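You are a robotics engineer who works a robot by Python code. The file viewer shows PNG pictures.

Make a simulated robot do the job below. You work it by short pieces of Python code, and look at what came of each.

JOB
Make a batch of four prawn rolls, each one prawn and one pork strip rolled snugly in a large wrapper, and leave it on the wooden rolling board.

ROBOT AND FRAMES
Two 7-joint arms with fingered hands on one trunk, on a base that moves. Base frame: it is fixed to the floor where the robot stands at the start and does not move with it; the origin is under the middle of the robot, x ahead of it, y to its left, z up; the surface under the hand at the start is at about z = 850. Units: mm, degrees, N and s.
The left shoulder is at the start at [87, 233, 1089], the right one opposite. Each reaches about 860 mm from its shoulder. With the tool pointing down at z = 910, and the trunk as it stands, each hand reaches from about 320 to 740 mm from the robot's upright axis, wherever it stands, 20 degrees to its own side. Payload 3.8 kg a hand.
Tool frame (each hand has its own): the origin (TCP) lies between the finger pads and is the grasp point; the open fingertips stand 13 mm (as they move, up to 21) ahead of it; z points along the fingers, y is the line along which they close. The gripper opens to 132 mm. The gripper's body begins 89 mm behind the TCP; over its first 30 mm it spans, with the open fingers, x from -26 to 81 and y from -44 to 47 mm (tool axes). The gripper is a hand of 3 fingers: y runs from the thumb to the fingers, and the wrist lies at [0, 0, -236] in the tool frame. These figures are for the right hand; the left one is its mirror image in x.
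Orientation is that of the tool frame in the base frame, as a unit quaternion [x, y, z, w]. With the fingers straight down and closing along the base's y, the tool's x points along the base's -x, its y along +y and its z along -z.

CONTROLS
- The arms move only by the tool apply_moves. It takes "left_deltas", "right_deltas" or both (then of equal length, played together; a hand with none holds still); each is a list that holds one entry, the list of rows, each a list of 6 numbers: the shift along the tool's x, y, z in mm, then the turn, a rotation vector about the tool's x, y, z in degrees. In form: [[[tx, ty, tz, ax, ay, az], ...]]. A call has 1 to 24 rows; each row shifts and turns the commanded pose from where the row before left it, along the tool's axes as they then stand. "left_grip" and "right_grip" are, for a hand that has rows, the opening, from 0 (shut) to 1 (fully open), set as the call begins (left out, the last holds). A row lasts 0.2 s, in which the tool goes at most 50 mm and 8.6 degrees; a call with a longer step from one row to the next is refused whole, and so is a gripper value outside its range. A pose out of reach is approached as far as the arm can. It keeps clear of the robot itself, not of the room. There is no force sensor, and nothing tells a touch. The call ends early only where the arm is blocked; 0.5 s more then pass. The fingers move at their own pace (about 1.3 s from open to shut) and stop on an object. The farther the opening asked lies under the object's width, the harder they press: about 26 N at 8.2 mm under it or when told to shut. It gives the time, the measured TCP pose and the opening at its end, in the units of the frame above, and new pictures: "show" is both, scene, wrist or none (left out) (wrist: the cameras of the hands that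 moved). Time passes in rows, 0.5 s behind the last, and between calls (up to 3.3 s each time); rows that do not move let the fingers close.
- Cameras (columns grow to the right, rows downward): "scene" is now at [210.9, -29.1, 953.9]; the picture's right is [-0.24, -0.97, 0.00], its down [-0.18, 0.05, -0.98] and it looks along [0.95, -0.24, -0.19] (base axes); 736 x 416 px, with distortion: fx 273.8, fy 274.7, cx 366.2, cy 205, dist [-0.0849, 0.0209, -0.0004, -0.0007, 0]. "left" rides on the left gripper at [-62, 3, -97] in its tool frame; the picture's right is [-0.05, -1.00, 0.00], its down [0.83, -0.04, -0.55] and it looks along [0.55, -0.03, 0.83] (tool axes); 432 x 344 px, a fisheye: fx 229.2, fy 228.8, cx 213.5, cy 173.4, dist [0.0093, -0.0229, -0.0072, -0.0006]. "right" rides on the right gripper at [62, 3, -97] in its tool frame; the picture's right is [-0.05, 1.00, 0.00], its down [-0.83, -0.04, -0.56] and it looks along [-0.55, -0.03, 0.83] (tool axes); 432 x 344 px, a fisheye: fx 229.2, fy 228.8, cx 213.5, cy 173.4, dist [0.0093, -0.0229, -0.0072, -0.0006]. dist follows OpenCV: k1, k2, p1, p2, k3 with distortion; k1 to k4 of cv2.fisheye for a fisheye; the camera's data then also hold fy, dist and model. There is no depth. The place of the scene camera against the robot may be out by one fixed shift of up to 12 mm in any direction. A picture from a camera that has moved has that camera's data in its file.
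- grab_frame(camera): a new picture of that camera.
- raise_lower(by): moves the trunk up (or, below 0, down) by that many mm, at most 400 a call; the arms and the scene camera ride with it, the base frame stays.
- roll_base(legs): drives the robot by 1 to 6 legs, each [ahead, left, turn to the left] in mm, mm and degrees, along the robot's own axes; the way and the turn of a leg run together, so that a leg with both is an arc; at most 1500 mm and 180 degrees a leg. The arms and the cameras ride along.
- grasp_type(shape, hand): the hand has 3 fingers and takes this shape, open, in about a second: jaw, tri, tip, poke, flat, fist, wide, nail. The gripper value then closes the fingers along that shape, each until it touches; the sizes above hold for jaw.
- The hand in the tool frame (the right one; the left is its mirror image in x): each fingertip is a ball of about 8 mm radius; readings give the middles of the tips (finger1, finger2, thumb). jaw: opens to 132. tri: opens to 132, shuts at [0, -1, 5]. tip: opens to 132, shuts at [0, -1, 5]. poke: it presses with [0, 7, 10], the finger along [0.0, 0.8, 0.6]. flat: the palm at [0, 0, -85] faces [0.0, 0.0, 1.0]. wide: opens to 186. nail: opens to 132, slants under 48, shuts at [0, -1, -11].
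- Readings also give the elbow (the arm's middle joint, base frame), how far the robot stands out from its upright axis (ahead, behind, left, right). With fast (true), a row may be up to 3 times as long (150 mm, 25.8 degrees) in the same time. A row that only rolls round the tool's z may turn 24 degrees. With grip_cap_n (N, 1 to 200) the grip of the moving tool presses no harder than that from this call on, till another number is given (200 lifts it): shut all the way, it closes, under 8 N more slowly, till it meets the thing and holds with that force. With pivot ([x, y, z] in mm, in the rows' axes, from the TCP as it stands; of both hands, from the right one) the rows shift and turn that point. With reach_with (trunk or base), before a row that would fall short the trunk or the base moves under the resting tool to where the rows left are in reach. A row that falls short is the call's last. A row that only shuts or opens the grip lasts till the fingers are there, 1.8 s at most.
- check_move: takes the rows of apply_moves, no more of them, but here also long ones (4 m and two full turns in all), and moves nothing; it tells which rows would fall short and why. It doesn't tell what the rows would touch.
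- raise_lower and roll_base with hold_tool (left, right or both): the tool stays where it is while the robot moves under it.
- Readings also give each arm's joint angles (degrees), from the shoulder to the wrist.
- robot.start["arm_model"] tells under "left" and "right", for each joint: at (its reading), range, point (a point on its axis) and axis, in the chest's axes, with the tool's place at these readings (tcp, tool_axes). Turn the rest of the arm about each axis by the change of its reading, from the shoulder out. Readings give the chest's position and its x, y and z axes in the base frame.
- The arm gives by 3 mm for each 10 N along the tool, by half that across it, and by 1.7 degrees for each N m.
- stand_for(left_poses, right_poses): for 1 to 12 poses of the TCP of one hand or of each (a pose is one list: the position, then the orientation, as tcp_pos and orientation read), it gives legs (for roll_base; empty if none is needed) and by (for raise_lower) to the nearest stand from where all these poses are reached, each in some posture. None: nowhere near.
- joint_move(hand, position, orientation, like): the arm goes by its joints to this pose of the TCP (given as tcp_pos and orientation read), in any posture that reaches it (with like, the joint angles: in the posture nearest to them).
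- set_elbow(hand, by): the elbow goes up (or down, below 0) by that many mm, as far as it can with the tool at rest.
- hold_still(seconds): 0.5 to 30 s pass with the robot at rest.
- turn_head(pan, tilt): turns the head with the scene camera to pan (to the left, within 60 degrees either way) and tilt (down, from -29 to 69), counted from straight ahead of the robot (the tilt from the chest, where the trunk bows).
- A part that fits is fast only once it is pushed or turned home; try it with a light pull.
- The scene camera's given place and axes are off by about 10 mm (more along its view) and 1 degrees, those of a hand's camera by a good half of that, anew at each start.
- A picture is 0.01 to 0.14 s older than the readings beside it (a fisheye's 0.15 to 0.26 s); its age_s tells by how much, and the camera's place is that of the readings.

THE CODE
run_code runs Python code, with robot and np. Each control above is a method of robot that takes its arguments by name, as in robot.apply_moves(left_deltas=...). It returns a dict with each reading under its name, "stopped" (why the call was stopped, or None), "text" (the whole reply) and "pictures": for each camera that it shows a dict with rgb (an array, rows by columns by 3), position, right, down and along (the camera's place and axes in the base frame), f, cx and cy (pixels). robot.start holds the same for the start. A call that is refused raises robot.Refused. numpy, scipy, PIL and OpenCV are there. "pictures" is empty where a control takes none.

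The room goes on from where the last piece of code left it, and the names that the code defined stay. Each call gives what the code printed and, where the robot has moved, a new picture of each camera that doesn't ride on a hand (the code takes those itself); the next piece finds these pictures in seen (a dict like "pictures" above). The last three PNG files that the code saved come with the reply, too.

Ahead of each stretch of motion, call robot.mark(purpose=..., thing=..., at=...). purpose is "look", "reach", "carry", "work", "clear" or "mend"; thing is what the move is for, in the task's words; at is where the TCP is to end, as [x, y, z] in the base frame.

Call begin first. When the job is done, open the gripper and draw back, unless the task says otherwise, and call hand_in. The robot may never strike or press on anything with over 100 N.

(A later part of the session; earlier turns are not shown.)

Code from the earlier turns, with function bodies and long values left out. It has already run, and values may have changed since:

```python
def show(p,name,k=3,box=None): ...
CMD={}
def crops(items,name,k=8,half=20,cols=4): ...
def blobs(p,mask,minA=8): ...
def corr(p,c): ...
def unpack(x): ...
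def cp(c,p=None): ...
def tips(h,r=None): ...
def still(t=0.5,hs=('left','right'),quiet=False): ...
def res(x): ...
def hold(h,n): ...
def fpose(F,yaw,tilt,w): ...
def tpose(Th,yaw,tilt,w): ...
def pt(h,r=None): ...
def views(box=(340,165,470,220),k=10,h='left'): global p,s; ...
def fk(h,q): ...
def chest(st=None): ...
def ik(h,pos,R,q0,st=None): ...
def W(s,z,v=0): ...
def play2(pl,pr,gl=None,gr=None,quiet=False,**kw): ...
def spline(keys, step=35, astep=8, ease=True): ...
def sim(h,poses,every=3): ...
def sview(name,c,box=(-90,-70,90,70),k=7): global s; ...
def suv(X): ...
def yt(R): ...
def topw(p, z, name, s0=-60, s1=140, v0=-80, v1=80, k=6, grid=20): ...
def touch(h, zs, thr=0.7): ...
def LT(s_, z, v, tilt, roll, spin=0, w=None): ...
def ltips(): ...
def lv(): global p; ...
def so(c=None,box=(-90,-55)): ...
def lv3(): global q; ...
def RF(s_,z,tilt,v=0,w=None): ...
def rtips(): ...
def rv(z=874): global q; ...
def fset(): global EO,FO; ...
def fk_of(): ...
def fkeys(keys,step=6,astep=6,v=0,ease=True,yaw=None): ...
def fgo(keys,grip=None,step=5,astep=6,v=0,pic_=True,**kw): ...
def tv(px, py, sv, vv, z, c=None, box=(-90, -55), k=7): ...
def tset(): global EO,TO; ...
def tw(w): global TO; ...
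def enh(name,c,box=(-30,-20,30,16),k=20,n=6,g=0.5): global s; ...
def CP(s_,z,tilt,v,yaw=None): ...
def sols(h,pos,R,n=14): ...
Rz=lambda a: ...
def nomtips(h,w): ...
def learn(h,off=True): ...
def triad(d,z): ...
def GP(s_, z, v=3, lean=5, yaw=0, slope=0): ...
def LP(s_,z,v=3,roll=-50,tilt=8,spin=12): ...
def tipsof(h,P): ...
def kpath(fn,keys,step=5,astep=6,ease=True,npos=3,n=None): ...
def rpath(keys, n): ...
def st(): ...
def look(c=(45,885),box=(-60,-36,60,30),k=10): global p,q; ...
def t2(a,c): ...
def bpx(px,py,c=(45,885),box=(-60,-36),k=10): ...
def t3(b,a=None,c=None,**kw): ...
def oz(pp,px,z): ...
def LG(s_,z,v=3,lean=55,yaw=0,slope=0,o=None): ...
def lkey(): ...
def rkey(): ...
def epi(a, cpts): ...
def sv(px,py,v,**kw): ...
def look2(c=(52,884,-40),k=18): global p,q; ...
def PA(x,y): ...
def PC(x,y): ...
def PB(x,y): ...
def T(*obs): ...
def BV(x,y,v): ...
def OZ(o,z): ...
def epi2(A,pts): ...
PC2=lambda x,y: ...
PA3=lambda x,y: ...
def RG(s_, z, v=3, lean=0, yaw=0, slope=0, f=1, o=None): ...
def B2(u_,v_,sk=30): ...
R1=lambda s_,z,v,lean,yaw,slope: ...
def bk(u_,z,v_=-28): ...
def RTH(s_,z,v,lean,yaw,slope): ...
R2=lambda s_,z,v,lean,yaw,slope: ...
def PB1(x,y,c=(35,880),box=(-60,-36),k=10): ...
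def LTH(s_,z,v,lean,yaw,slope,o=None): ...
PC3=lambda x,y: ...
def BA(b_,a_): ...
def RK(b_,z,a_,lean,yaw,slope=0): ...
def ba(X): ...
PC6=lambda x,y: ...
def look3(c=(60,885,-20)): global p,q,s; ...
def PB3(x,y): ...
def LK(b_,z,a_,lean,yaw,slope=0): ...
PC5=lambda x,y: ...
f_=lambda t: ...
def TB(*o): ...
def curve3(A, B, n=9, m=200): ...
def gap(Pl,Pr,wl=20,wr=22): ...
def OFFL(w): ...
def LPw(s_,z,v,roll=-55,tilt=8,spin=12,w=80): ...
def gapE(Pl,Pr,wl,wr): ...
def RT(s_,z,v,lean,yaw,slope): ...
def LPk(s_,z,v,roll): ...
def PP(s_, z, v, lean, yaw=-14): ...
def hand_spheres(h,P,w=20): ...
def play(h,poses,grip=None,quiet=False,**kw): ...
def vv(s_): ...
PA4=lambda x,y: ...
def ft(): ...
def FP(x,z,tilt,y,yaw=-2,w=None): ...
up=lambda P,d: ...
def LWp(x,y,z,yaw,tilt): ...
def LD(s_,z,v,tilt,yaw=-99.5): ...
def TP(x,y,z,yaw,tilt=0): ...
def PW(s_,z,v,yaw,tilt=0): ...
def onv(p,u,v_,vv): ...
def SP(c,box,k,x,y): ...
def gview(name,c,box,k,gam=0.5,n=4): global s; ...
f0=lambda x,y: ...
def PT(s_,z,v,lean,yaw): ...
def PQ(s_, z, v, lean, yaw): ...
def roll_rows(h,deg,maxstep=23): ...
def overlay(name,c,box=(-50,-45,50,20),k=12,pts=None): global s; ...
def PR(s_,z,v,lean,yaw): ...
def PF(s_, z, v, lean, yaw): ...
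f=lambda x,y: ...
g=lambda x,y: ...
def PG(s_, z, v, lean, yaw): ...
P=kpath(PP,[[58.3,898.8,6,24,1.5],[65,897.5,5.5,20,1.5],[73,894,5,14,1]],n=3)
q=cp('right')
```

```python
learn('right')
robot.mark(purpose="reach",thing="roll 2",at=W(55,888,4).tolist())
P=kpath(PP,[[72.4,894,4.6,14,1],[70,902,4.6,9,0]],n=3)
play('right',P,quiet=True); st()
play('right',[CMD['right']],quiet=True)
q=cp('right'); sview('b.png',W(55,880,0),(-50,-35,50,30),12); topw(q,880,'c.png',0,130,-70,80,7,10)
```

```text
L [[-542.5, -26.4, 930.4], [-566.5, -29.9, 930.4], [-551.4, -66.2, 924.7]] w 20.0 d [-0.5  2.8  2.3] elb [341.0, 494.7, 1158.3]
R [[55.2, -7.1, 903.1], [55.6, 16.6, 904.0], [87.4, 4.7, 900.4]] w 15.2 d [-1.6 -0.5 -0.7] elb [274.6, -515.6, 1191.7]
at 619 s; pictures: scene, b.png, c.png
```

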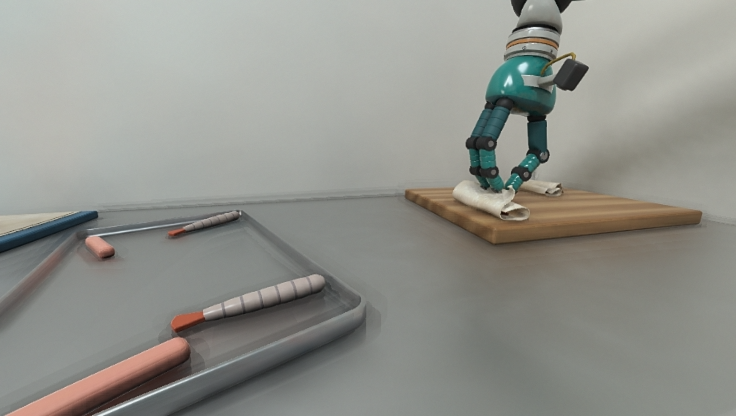

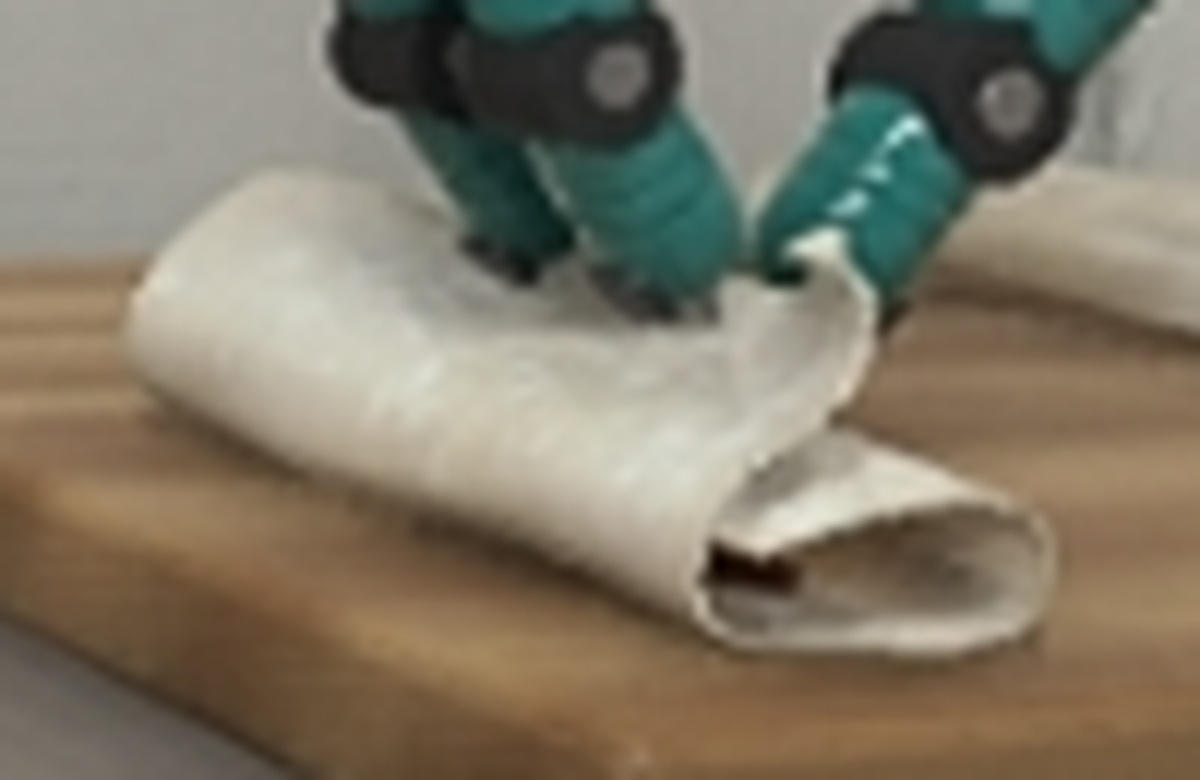

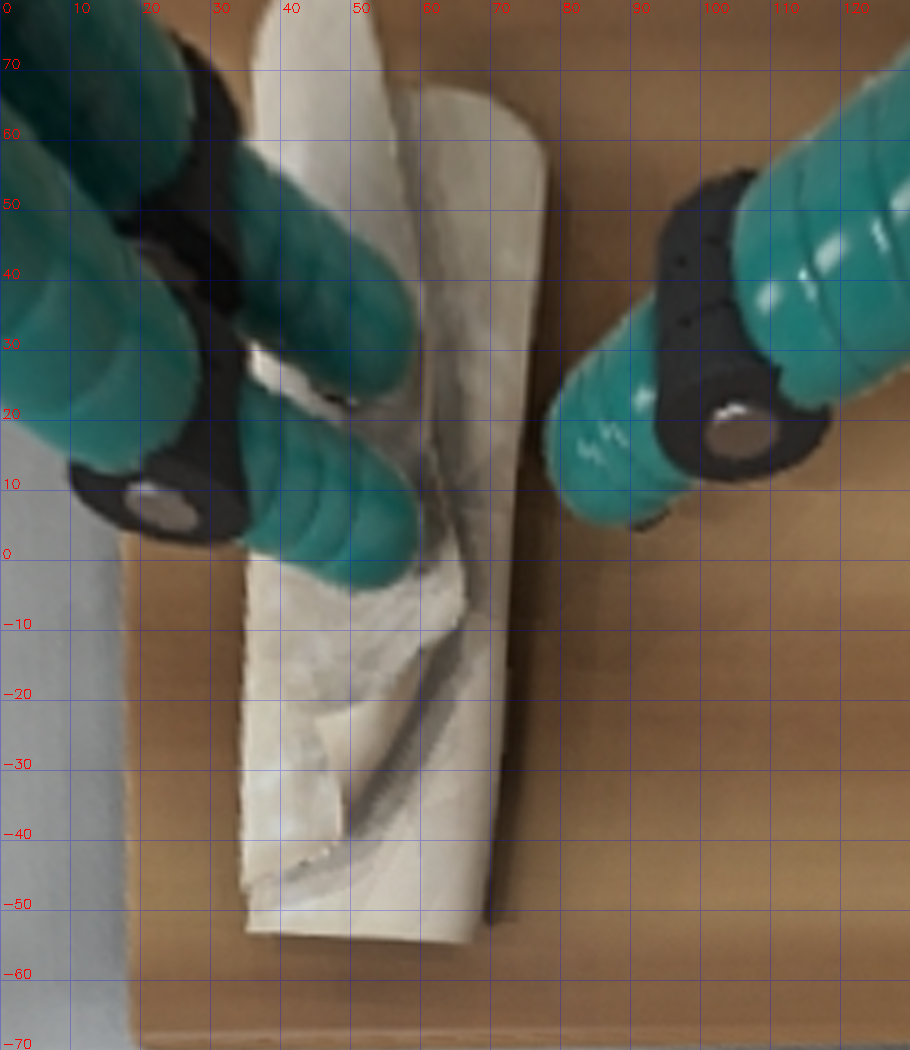

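```python
learn('right')
robot.mark(purpose="mend",thing="roll 2",at=W(54,888,4).tolist())
P=kpath(PP,[[71.5,902,4.6,9,0],[62,901,4.6,4,-1],[55,894,4.3,-3,-2],[54,883.7,4,-7,-2]],step=6,astep=5)
play('right',P,grip=48/132,quiet=True); st()
q=cp('right'); sview('b.png',W(45,880,0),(-50,-35,50,30),12); topw(q,878,'c.png',-10,120,-70,80,7,10)
```

```text
L [[-542.5, -26.5, 930.5], [-566.5, -30.0, 930.5], [-551.3, -66.3, 924.8]] w 20.0 d [-0.4  2.8  2.2] elb [341.0, 494.7, 1158.3]
R [[22.2, -9.1, 879.9], [22.6, 15.3, 880.6], [86.3, -0.0, 888.8]] w 47.9 d [ 1.  -0.3 -1.2] elb [327.6, -481.8, 1198.4]
at 620 s; pictures: scene, b.png, c.png
```

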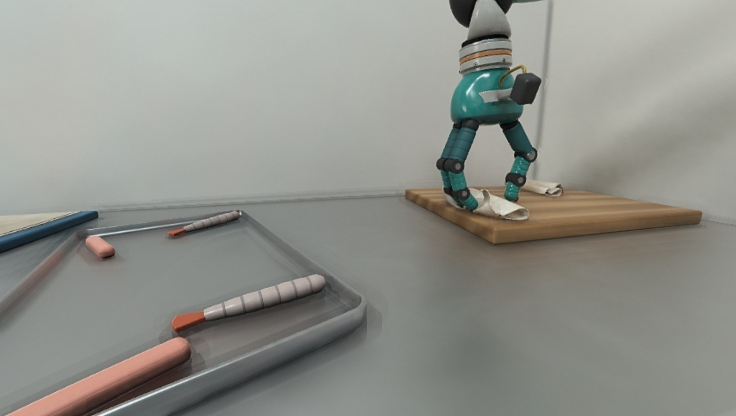

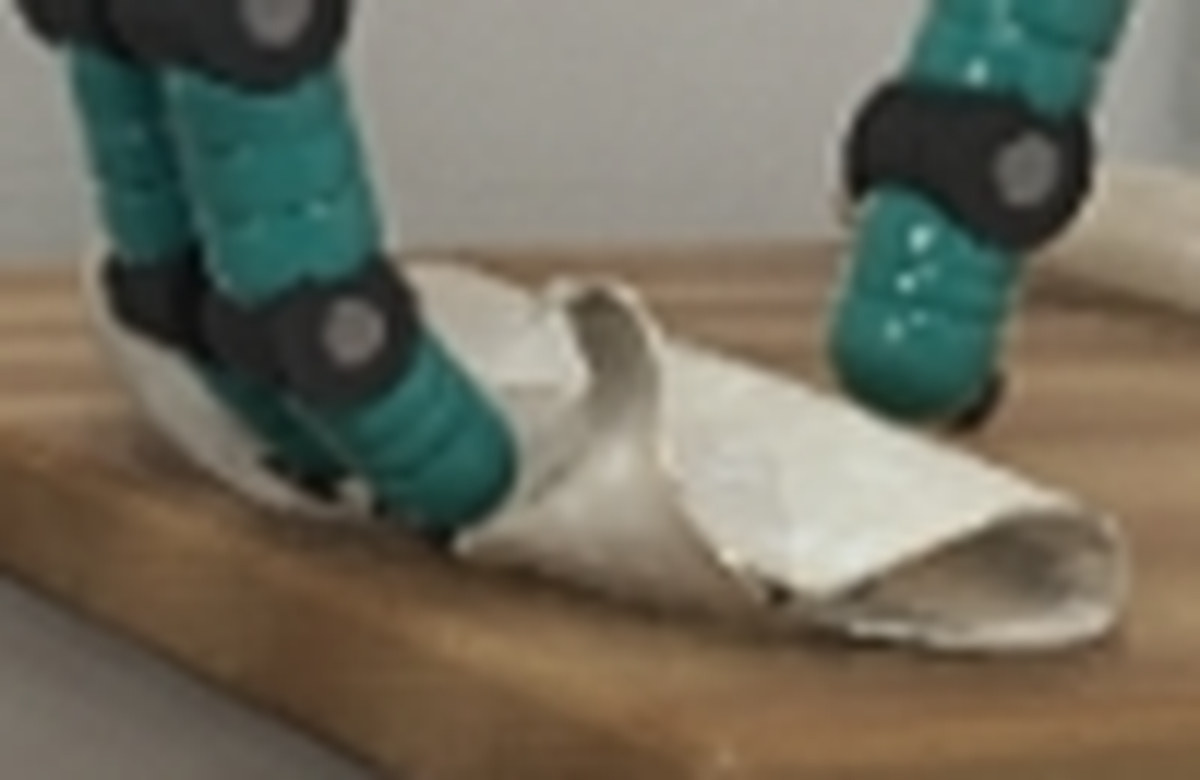

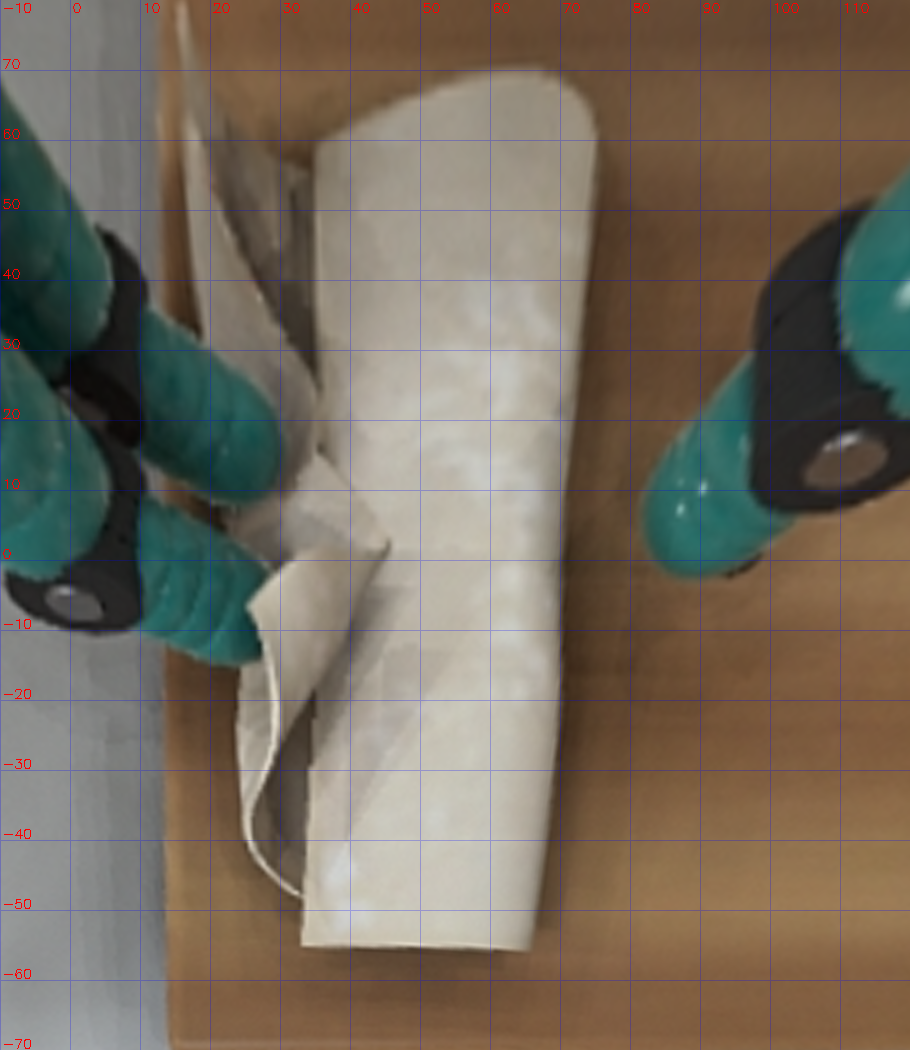

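```python
learn('right')
print(tipsof('right',PG(22.4,880.3,3.1,-7,-2)))
P=kpath(PG,[[22.4,880.3,3.1,-7,-2],[18,882,3.5,-7.5,-2],[11,880.5,4,-8,-2]],n=4)
play('right',P,quiet=True); st(); play('right',[CMD['right']],quiet=True)
q=cp('right'); sview('b.png',W(35,880,0),(-50,-35,50,30),12); topw(q,878,'c.png',-10,120,-70,80,7,10)
```

```text
[[22.3, -9.1, 880.0], [22.5, 15.3, 880.6], [86.3, 0.1, 889.3]]
L [[-542.3, -26.6, 930.6], [-566.3, -30.1, 930.6], [-551.1, -66.4, 924.9]] w 20.0 d [-0.3  3.   2.1] elb [341.0, 494.7, 1158.3]
R [[9.6, -7.8, 879.8], [11.4, 15.5, 880.0], [73.5, 1.4, 889.6]] w 46.4 d [ 0.4 -1.4 -0.5] elb [339.3, -473.3, 1196.2]
at 622 s; pictures: scene, b.png, c.png
```

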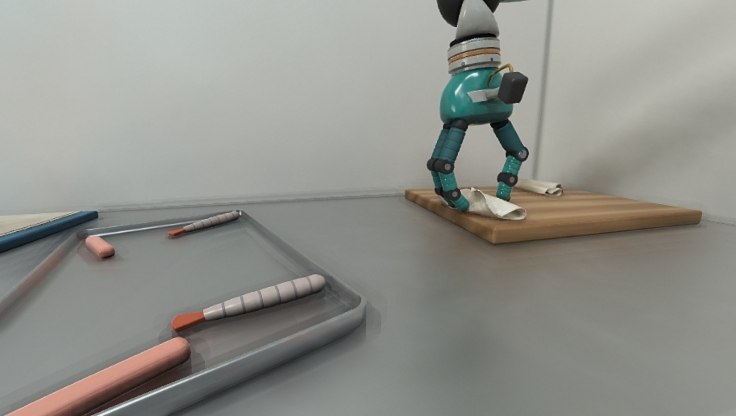

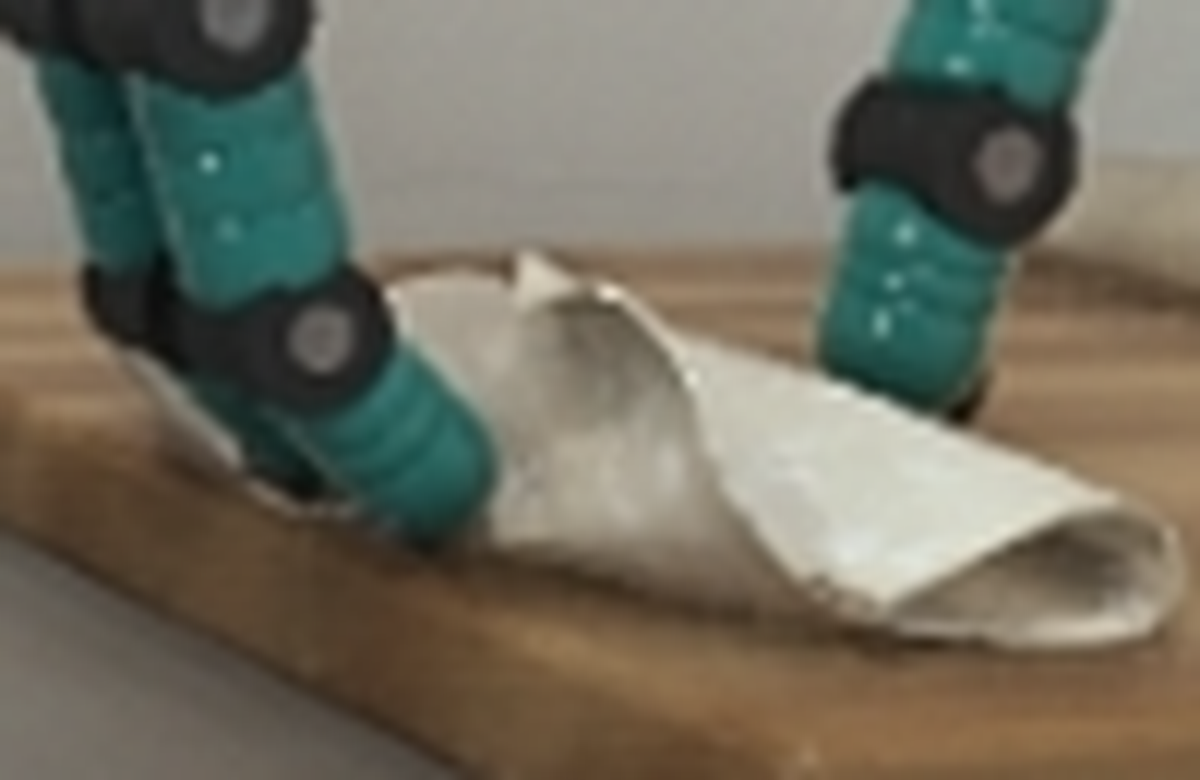

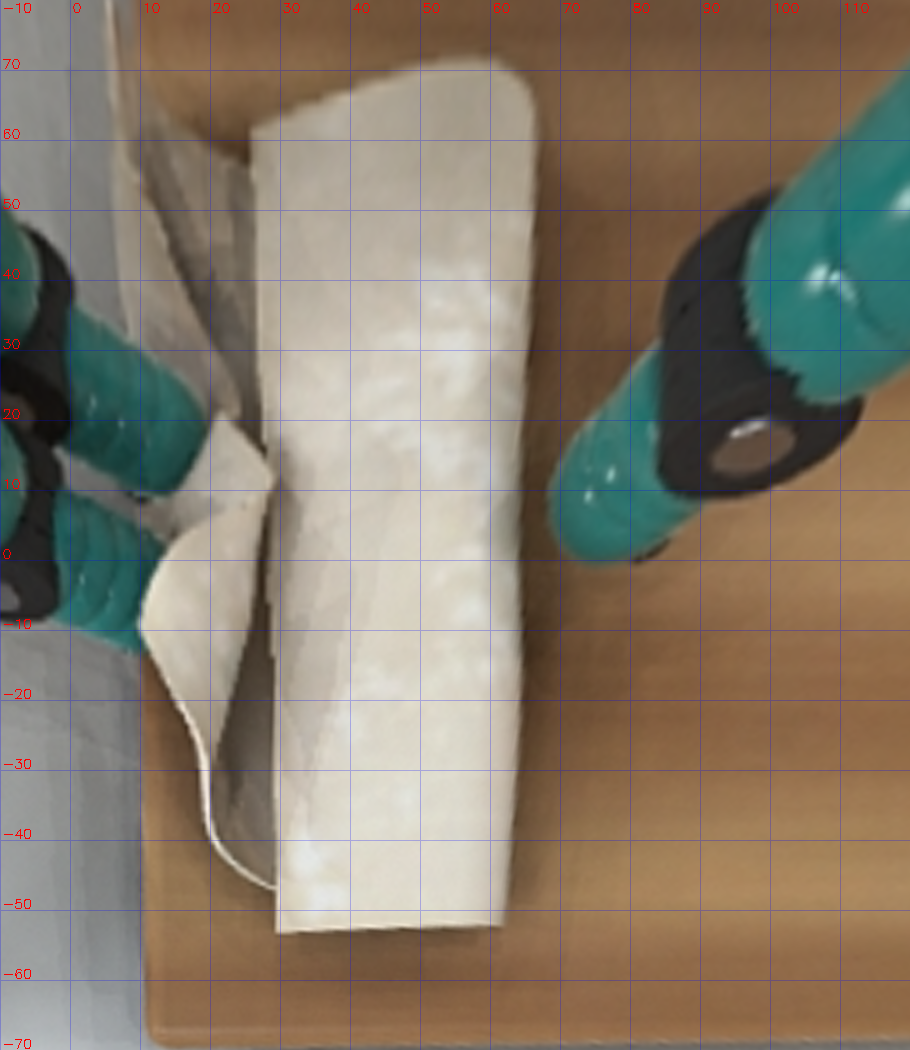

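```python
learn('right')
P=kpath(PG,[[10.5,879.9,3.9,-8,-2],[8,885,4,-11,-2],[-1,886,4,-16,-2],[-9,879,4,-21,-2]],step=4,astep=5)
play('right',P,grip=38/132,quiet=True); st(); play('right',[CMD['right']],quiet=True)
q=cp('right'); sview('b.png',W(25,880,0),(-50,-35,50,30),12); topw(q,878,'c.png',-30,100,-70,80,7,10)
```

```text
L [[-542.3, -26.4, 930.5], [-566.3, -29.9, 930.5], [-551.2, -66.2, 924.8]] w 20.0 d [-0.5  3.   2.2] elb [345.7, 496.0, 1157.8]
R [[-2.7, -6.5, 879.1], [-3.0, 17.8, 881.2], [48.5, 3.8, 900.8]] w 37.8 d [-1.1  1.   0.2] elb [377.4, -421.9, 1211.1]
at 625 s; pictures: scene, b.png, c.png
```

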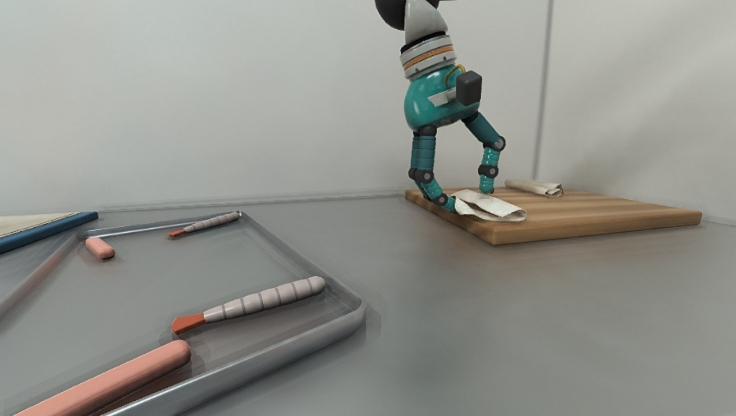

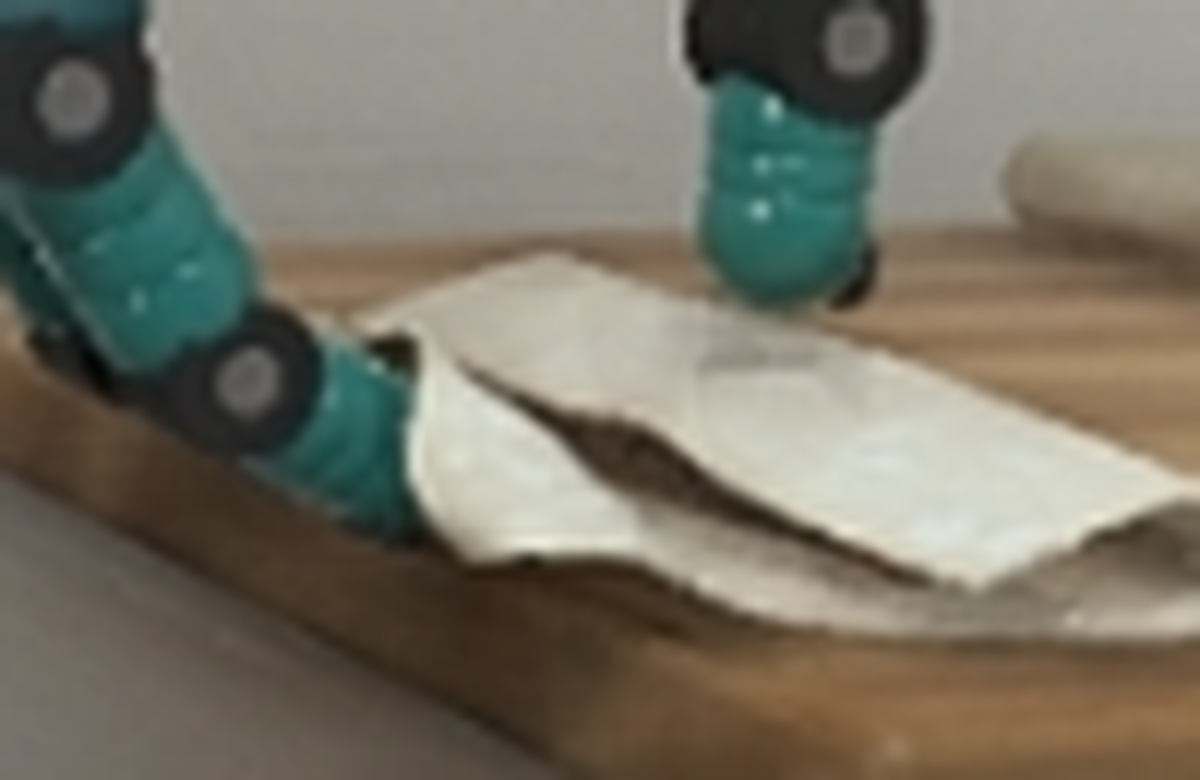

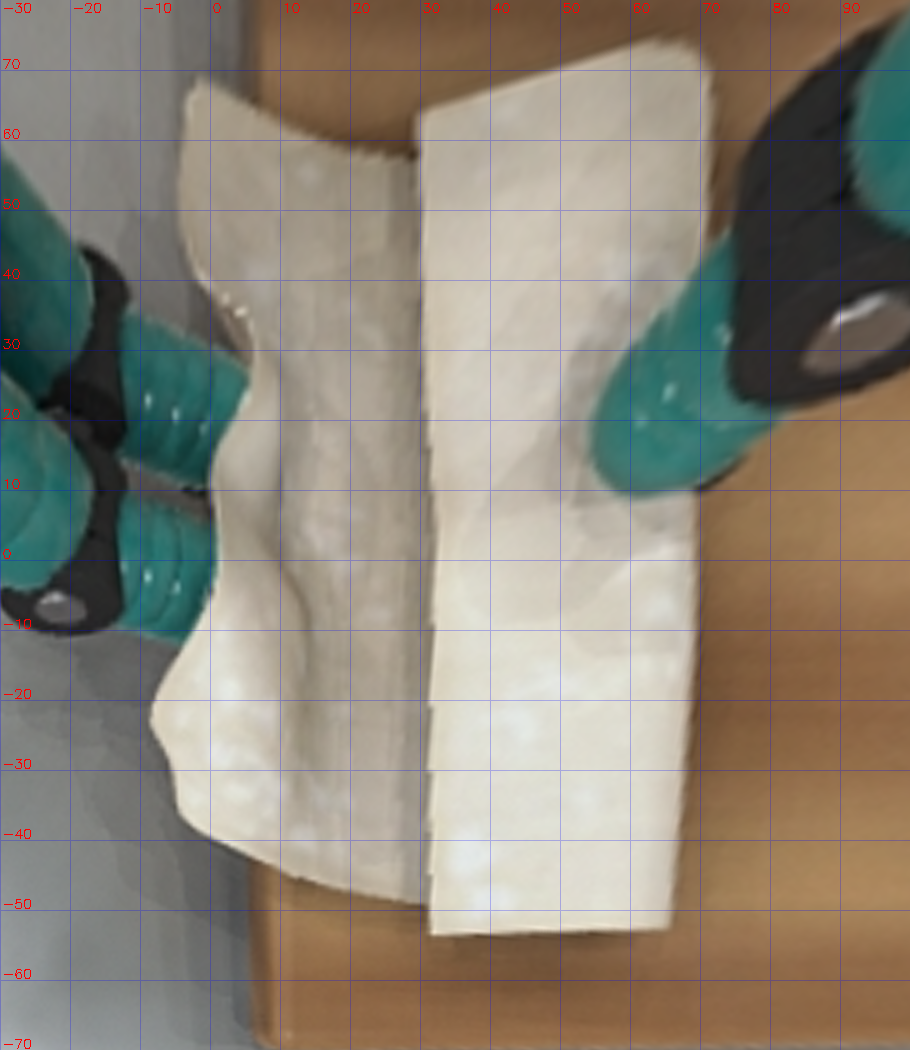

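```python
learn('right')
robot.mark(purpose="mend",thing="wrapper tail",at=W(11,890,5).tolist())
print(tipsof('right',PP(22.8,890.5,4.7,-21,-2)))
P=kpath(PP,[[22.8,890.5,4.7,-21,-2],[11,886.5,5,-25,-2]],n=6)
play('right',P+[P[-1]]*3,grip=0,grip_cap_n=5,quiet=True); st()
q=cp('right'); sview('b.png',W(25,880,0),(-50,-35,50,30),12); show(q,'a.png',4,(90,40,330,260)); topw(q,878,'c.png',-30,100,-70,80,7,10)
```

```text
[[-2.8, -6.6, 878.9], [-3.2, 17.7, 881.0], [48.2, 3.9, 900.9]]
L [[-542.4, -26.5, 930.5], [-566.4, -30.0, 930.5], [-551.2, -66.3, 924.8]] w 20.0 d [-0.4  2.9  2.2] elb [345.7, 496.0, 1157.8]
R [[5.4, -7.5, 883.2], [7.0, 17.3, 883.7], [16.9, 4.2, 889.7]] w 0.2 d [-0.9 -0.1 -0.5] elb [395.4, -399.0, 1206.3]
at 627 s; pictures: scene, b.png, a.png, c.png
```

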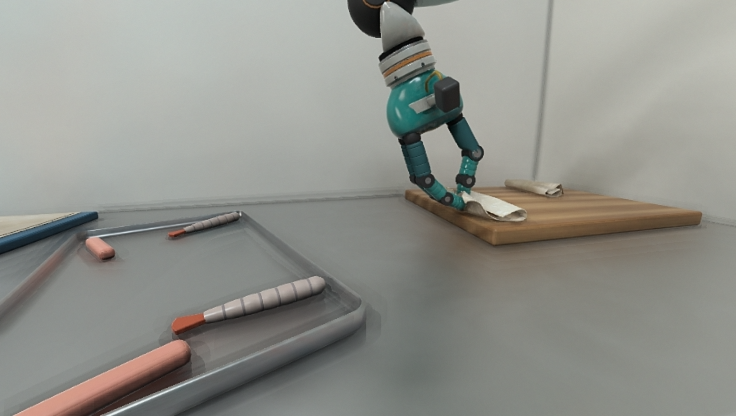

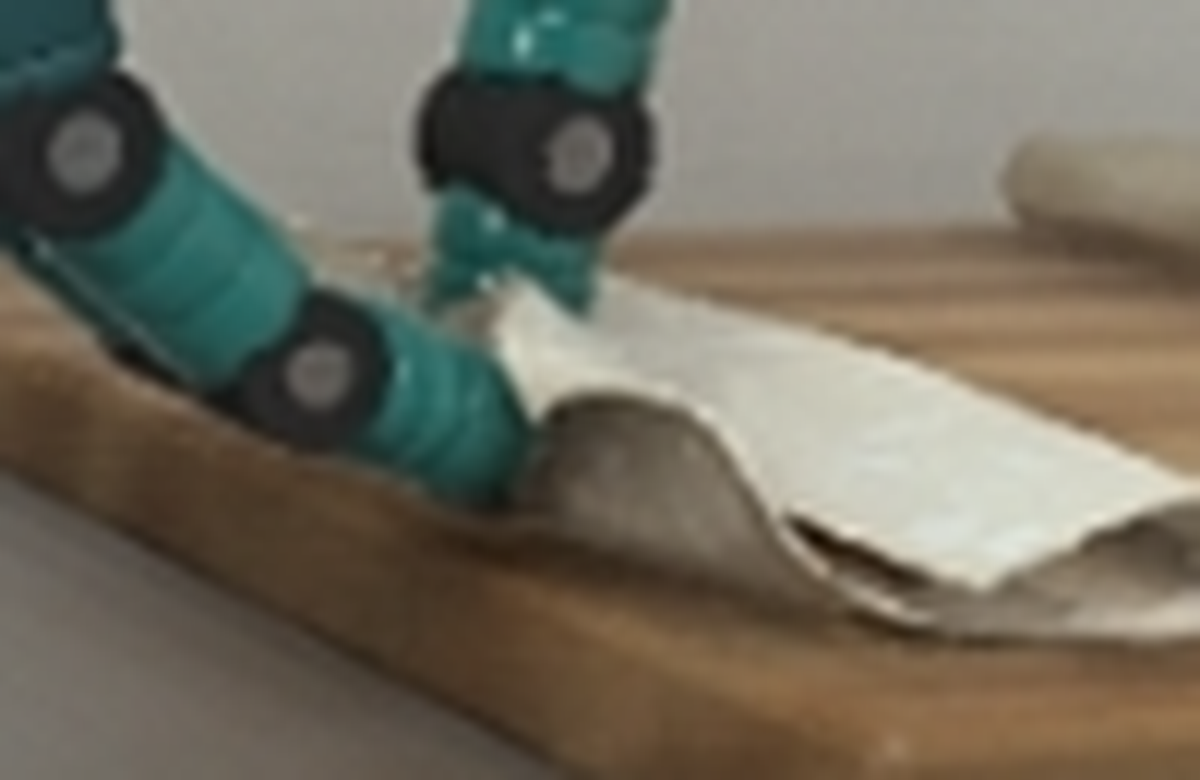

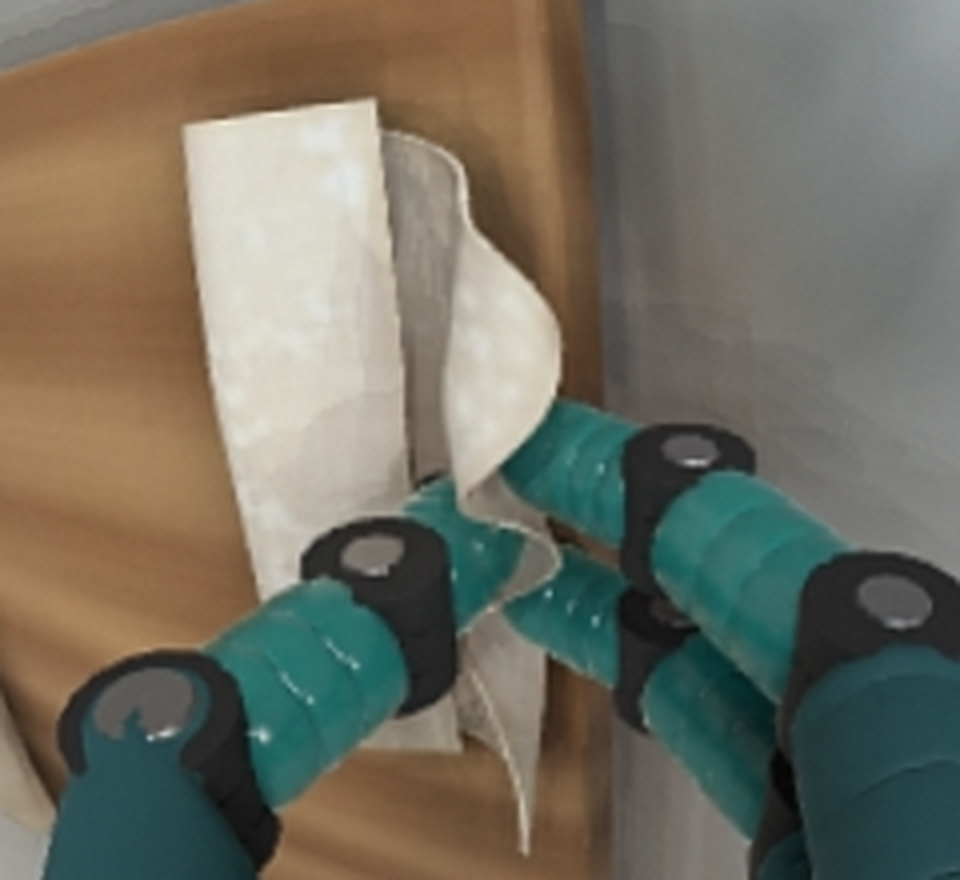

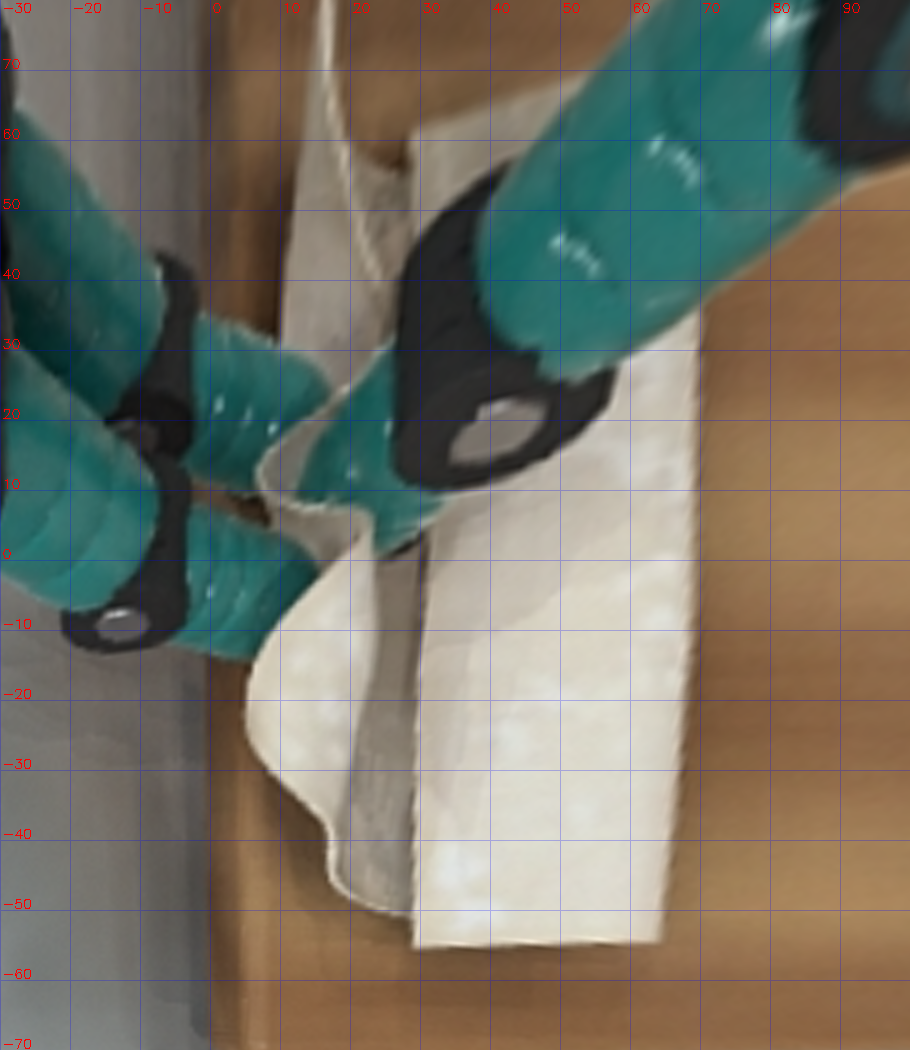

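```python
learn('right')
robot.mark(purpose="work",thing="wrapper tail",at=W(33,891,5).tolist())
P=kpath(PT,[[16.9,889.7,4.2,-25,-2],[22,890,4.2,-13,-2],[27,888.3,4,-1,-1.5],[30,887.2,4,4,-1],[38,887.2,4,6,-1]],step=3.5,astep=5)
play('right',P,quiet=True); st(); play('right',[CMD['right']],quiet=True)
q=cp('right'); sview('b.png',W(45,880,0),(-50,-35,50,30),12); show(q,'a.png',4,(90,40,330,260)); topw(q,878,'c.png',-10,120,-70,80,7,10)
```

```text
L [[-542.4, -26.5, 930.4], [-566.4, -30.0, 930.4], [-551.2, -66.3, 924.7]] w 20.0 d [-0.4  2.9  2.3] elb [345.7, 496.8, 1163.9]
R [[25.7, -9.1, 888.1], [28.3, 15.0, 888.0], [38.7, 2.8, 888.0]] w 0.2 d [ 0.5  0.4 -1.3] elb [307.3, -495.6, 1185.5]
at 630 s; pictures: scene, b.png, a.png, c.png
```

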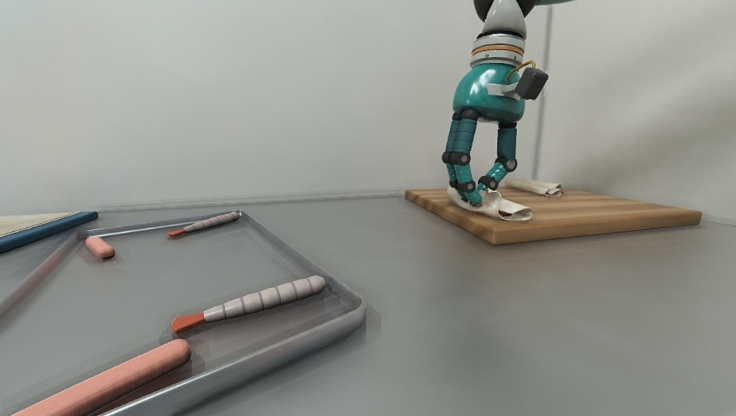

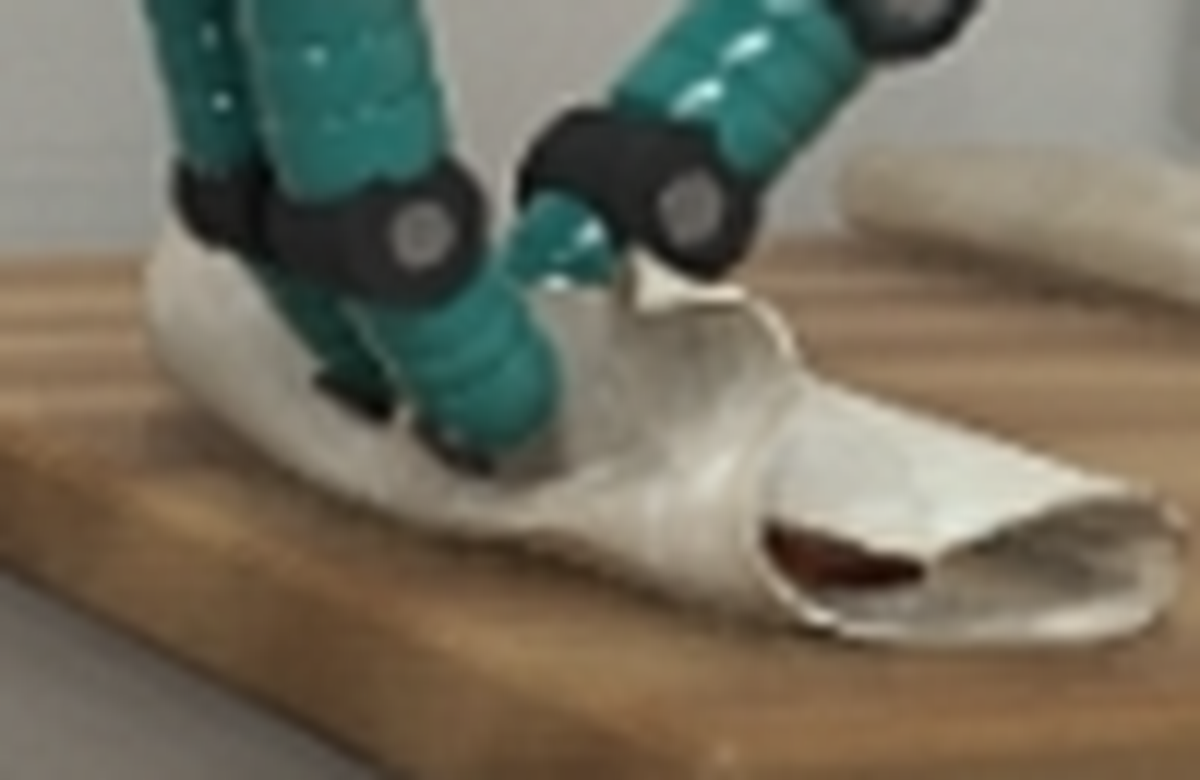

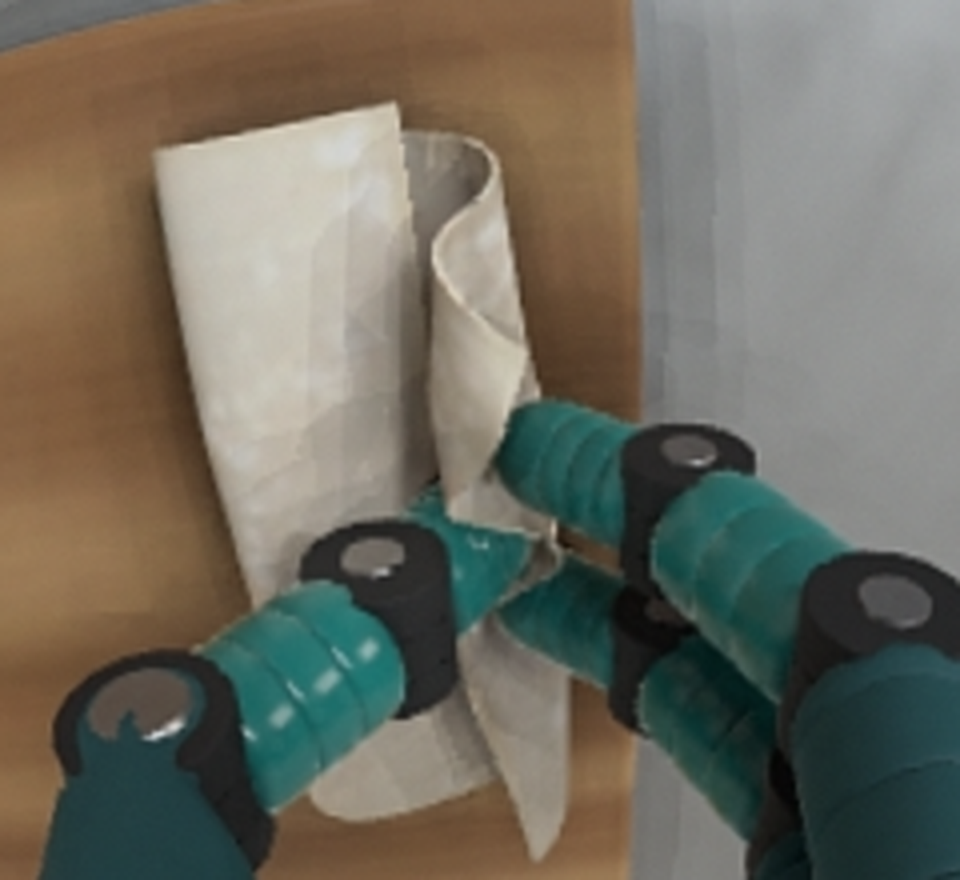

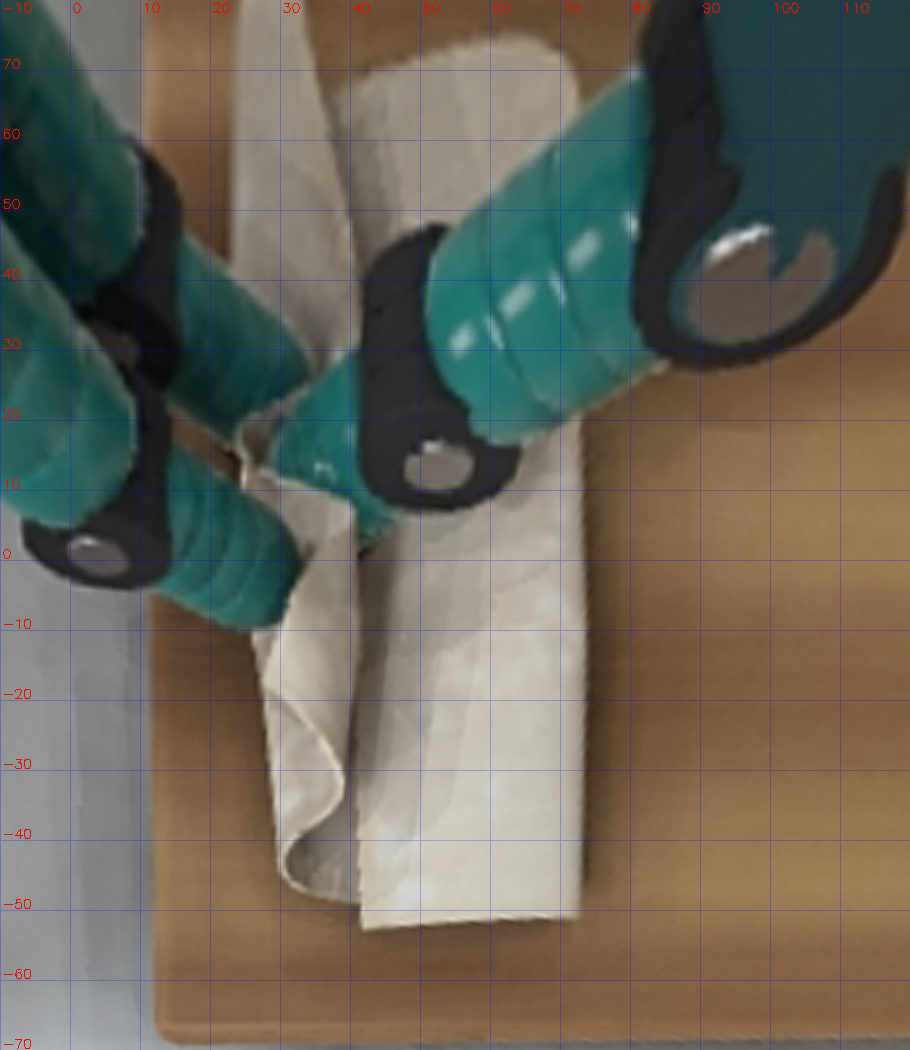

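```python
learn('right')
P=kpath(PP,[[32.8,888,2.9,6,-1],[34.5,896,3,7,-1],[42,901.5,3.3,11,-0.5],[55,901.5,3.5,18,0],[66.5,900,3.5,24,1]],step=4.5,astep=5)
sim('right',P)
play('right',P,quiet=True); st(); play('right',[CMD['right']],quiet=True)
q=cp('right'); sview('b.png',W(55,880,0),(-50,-35,50,30),12); show(q,'a.png',4,(90,40,330,260)); topw(q,878,'c.png',0,130,-70,80,7,10)
```

```text
0 [ 554. -308.  893.] [ 129.   85. -103.  107.  110.  -73.  -41.] 0.0 [ 308. -498. 1186.]
3 [ 554. -315.  904.] [ 129.   88. -102.  106.  113.  -72.  -45.] 0.0 [ 295. -506. 1186.]
6 [ 552. -328.  905.] [ 126.   93. -101.  104.  118.  -69.  -53.] 0.0 [ 274. -519. 1179.]
9 [ 550. -341.  903.] [ 123.   96. -101.  102.  125.  -67.  -63.] 0.0 [ 257. -528. 1172.]
10 [ 549. -343.  903.] [ 122.   96. -101.  101.  126.  -67.  -64.] 0.0 [ 255. -529. 1171.]
L [[-542.4, -26.5, 930.5], [-566.4, -30.0, 930.5], [-551.2, -66.3, 924.8]] w 20.0 d [-0.4  2.9  2.2] elb [345.7, 496.8, 1163.9]
R [[60.8, -7.0, 900.0], [62.3, 17.1, 899.3], [72.7, 5.3, 896.0]] w 0.2 d [-1.3  0.6 -0.9] elb [253.7, -530.5, 1169.1]
at 633 s; pictures: scene, b.png, a.png, c.png
```

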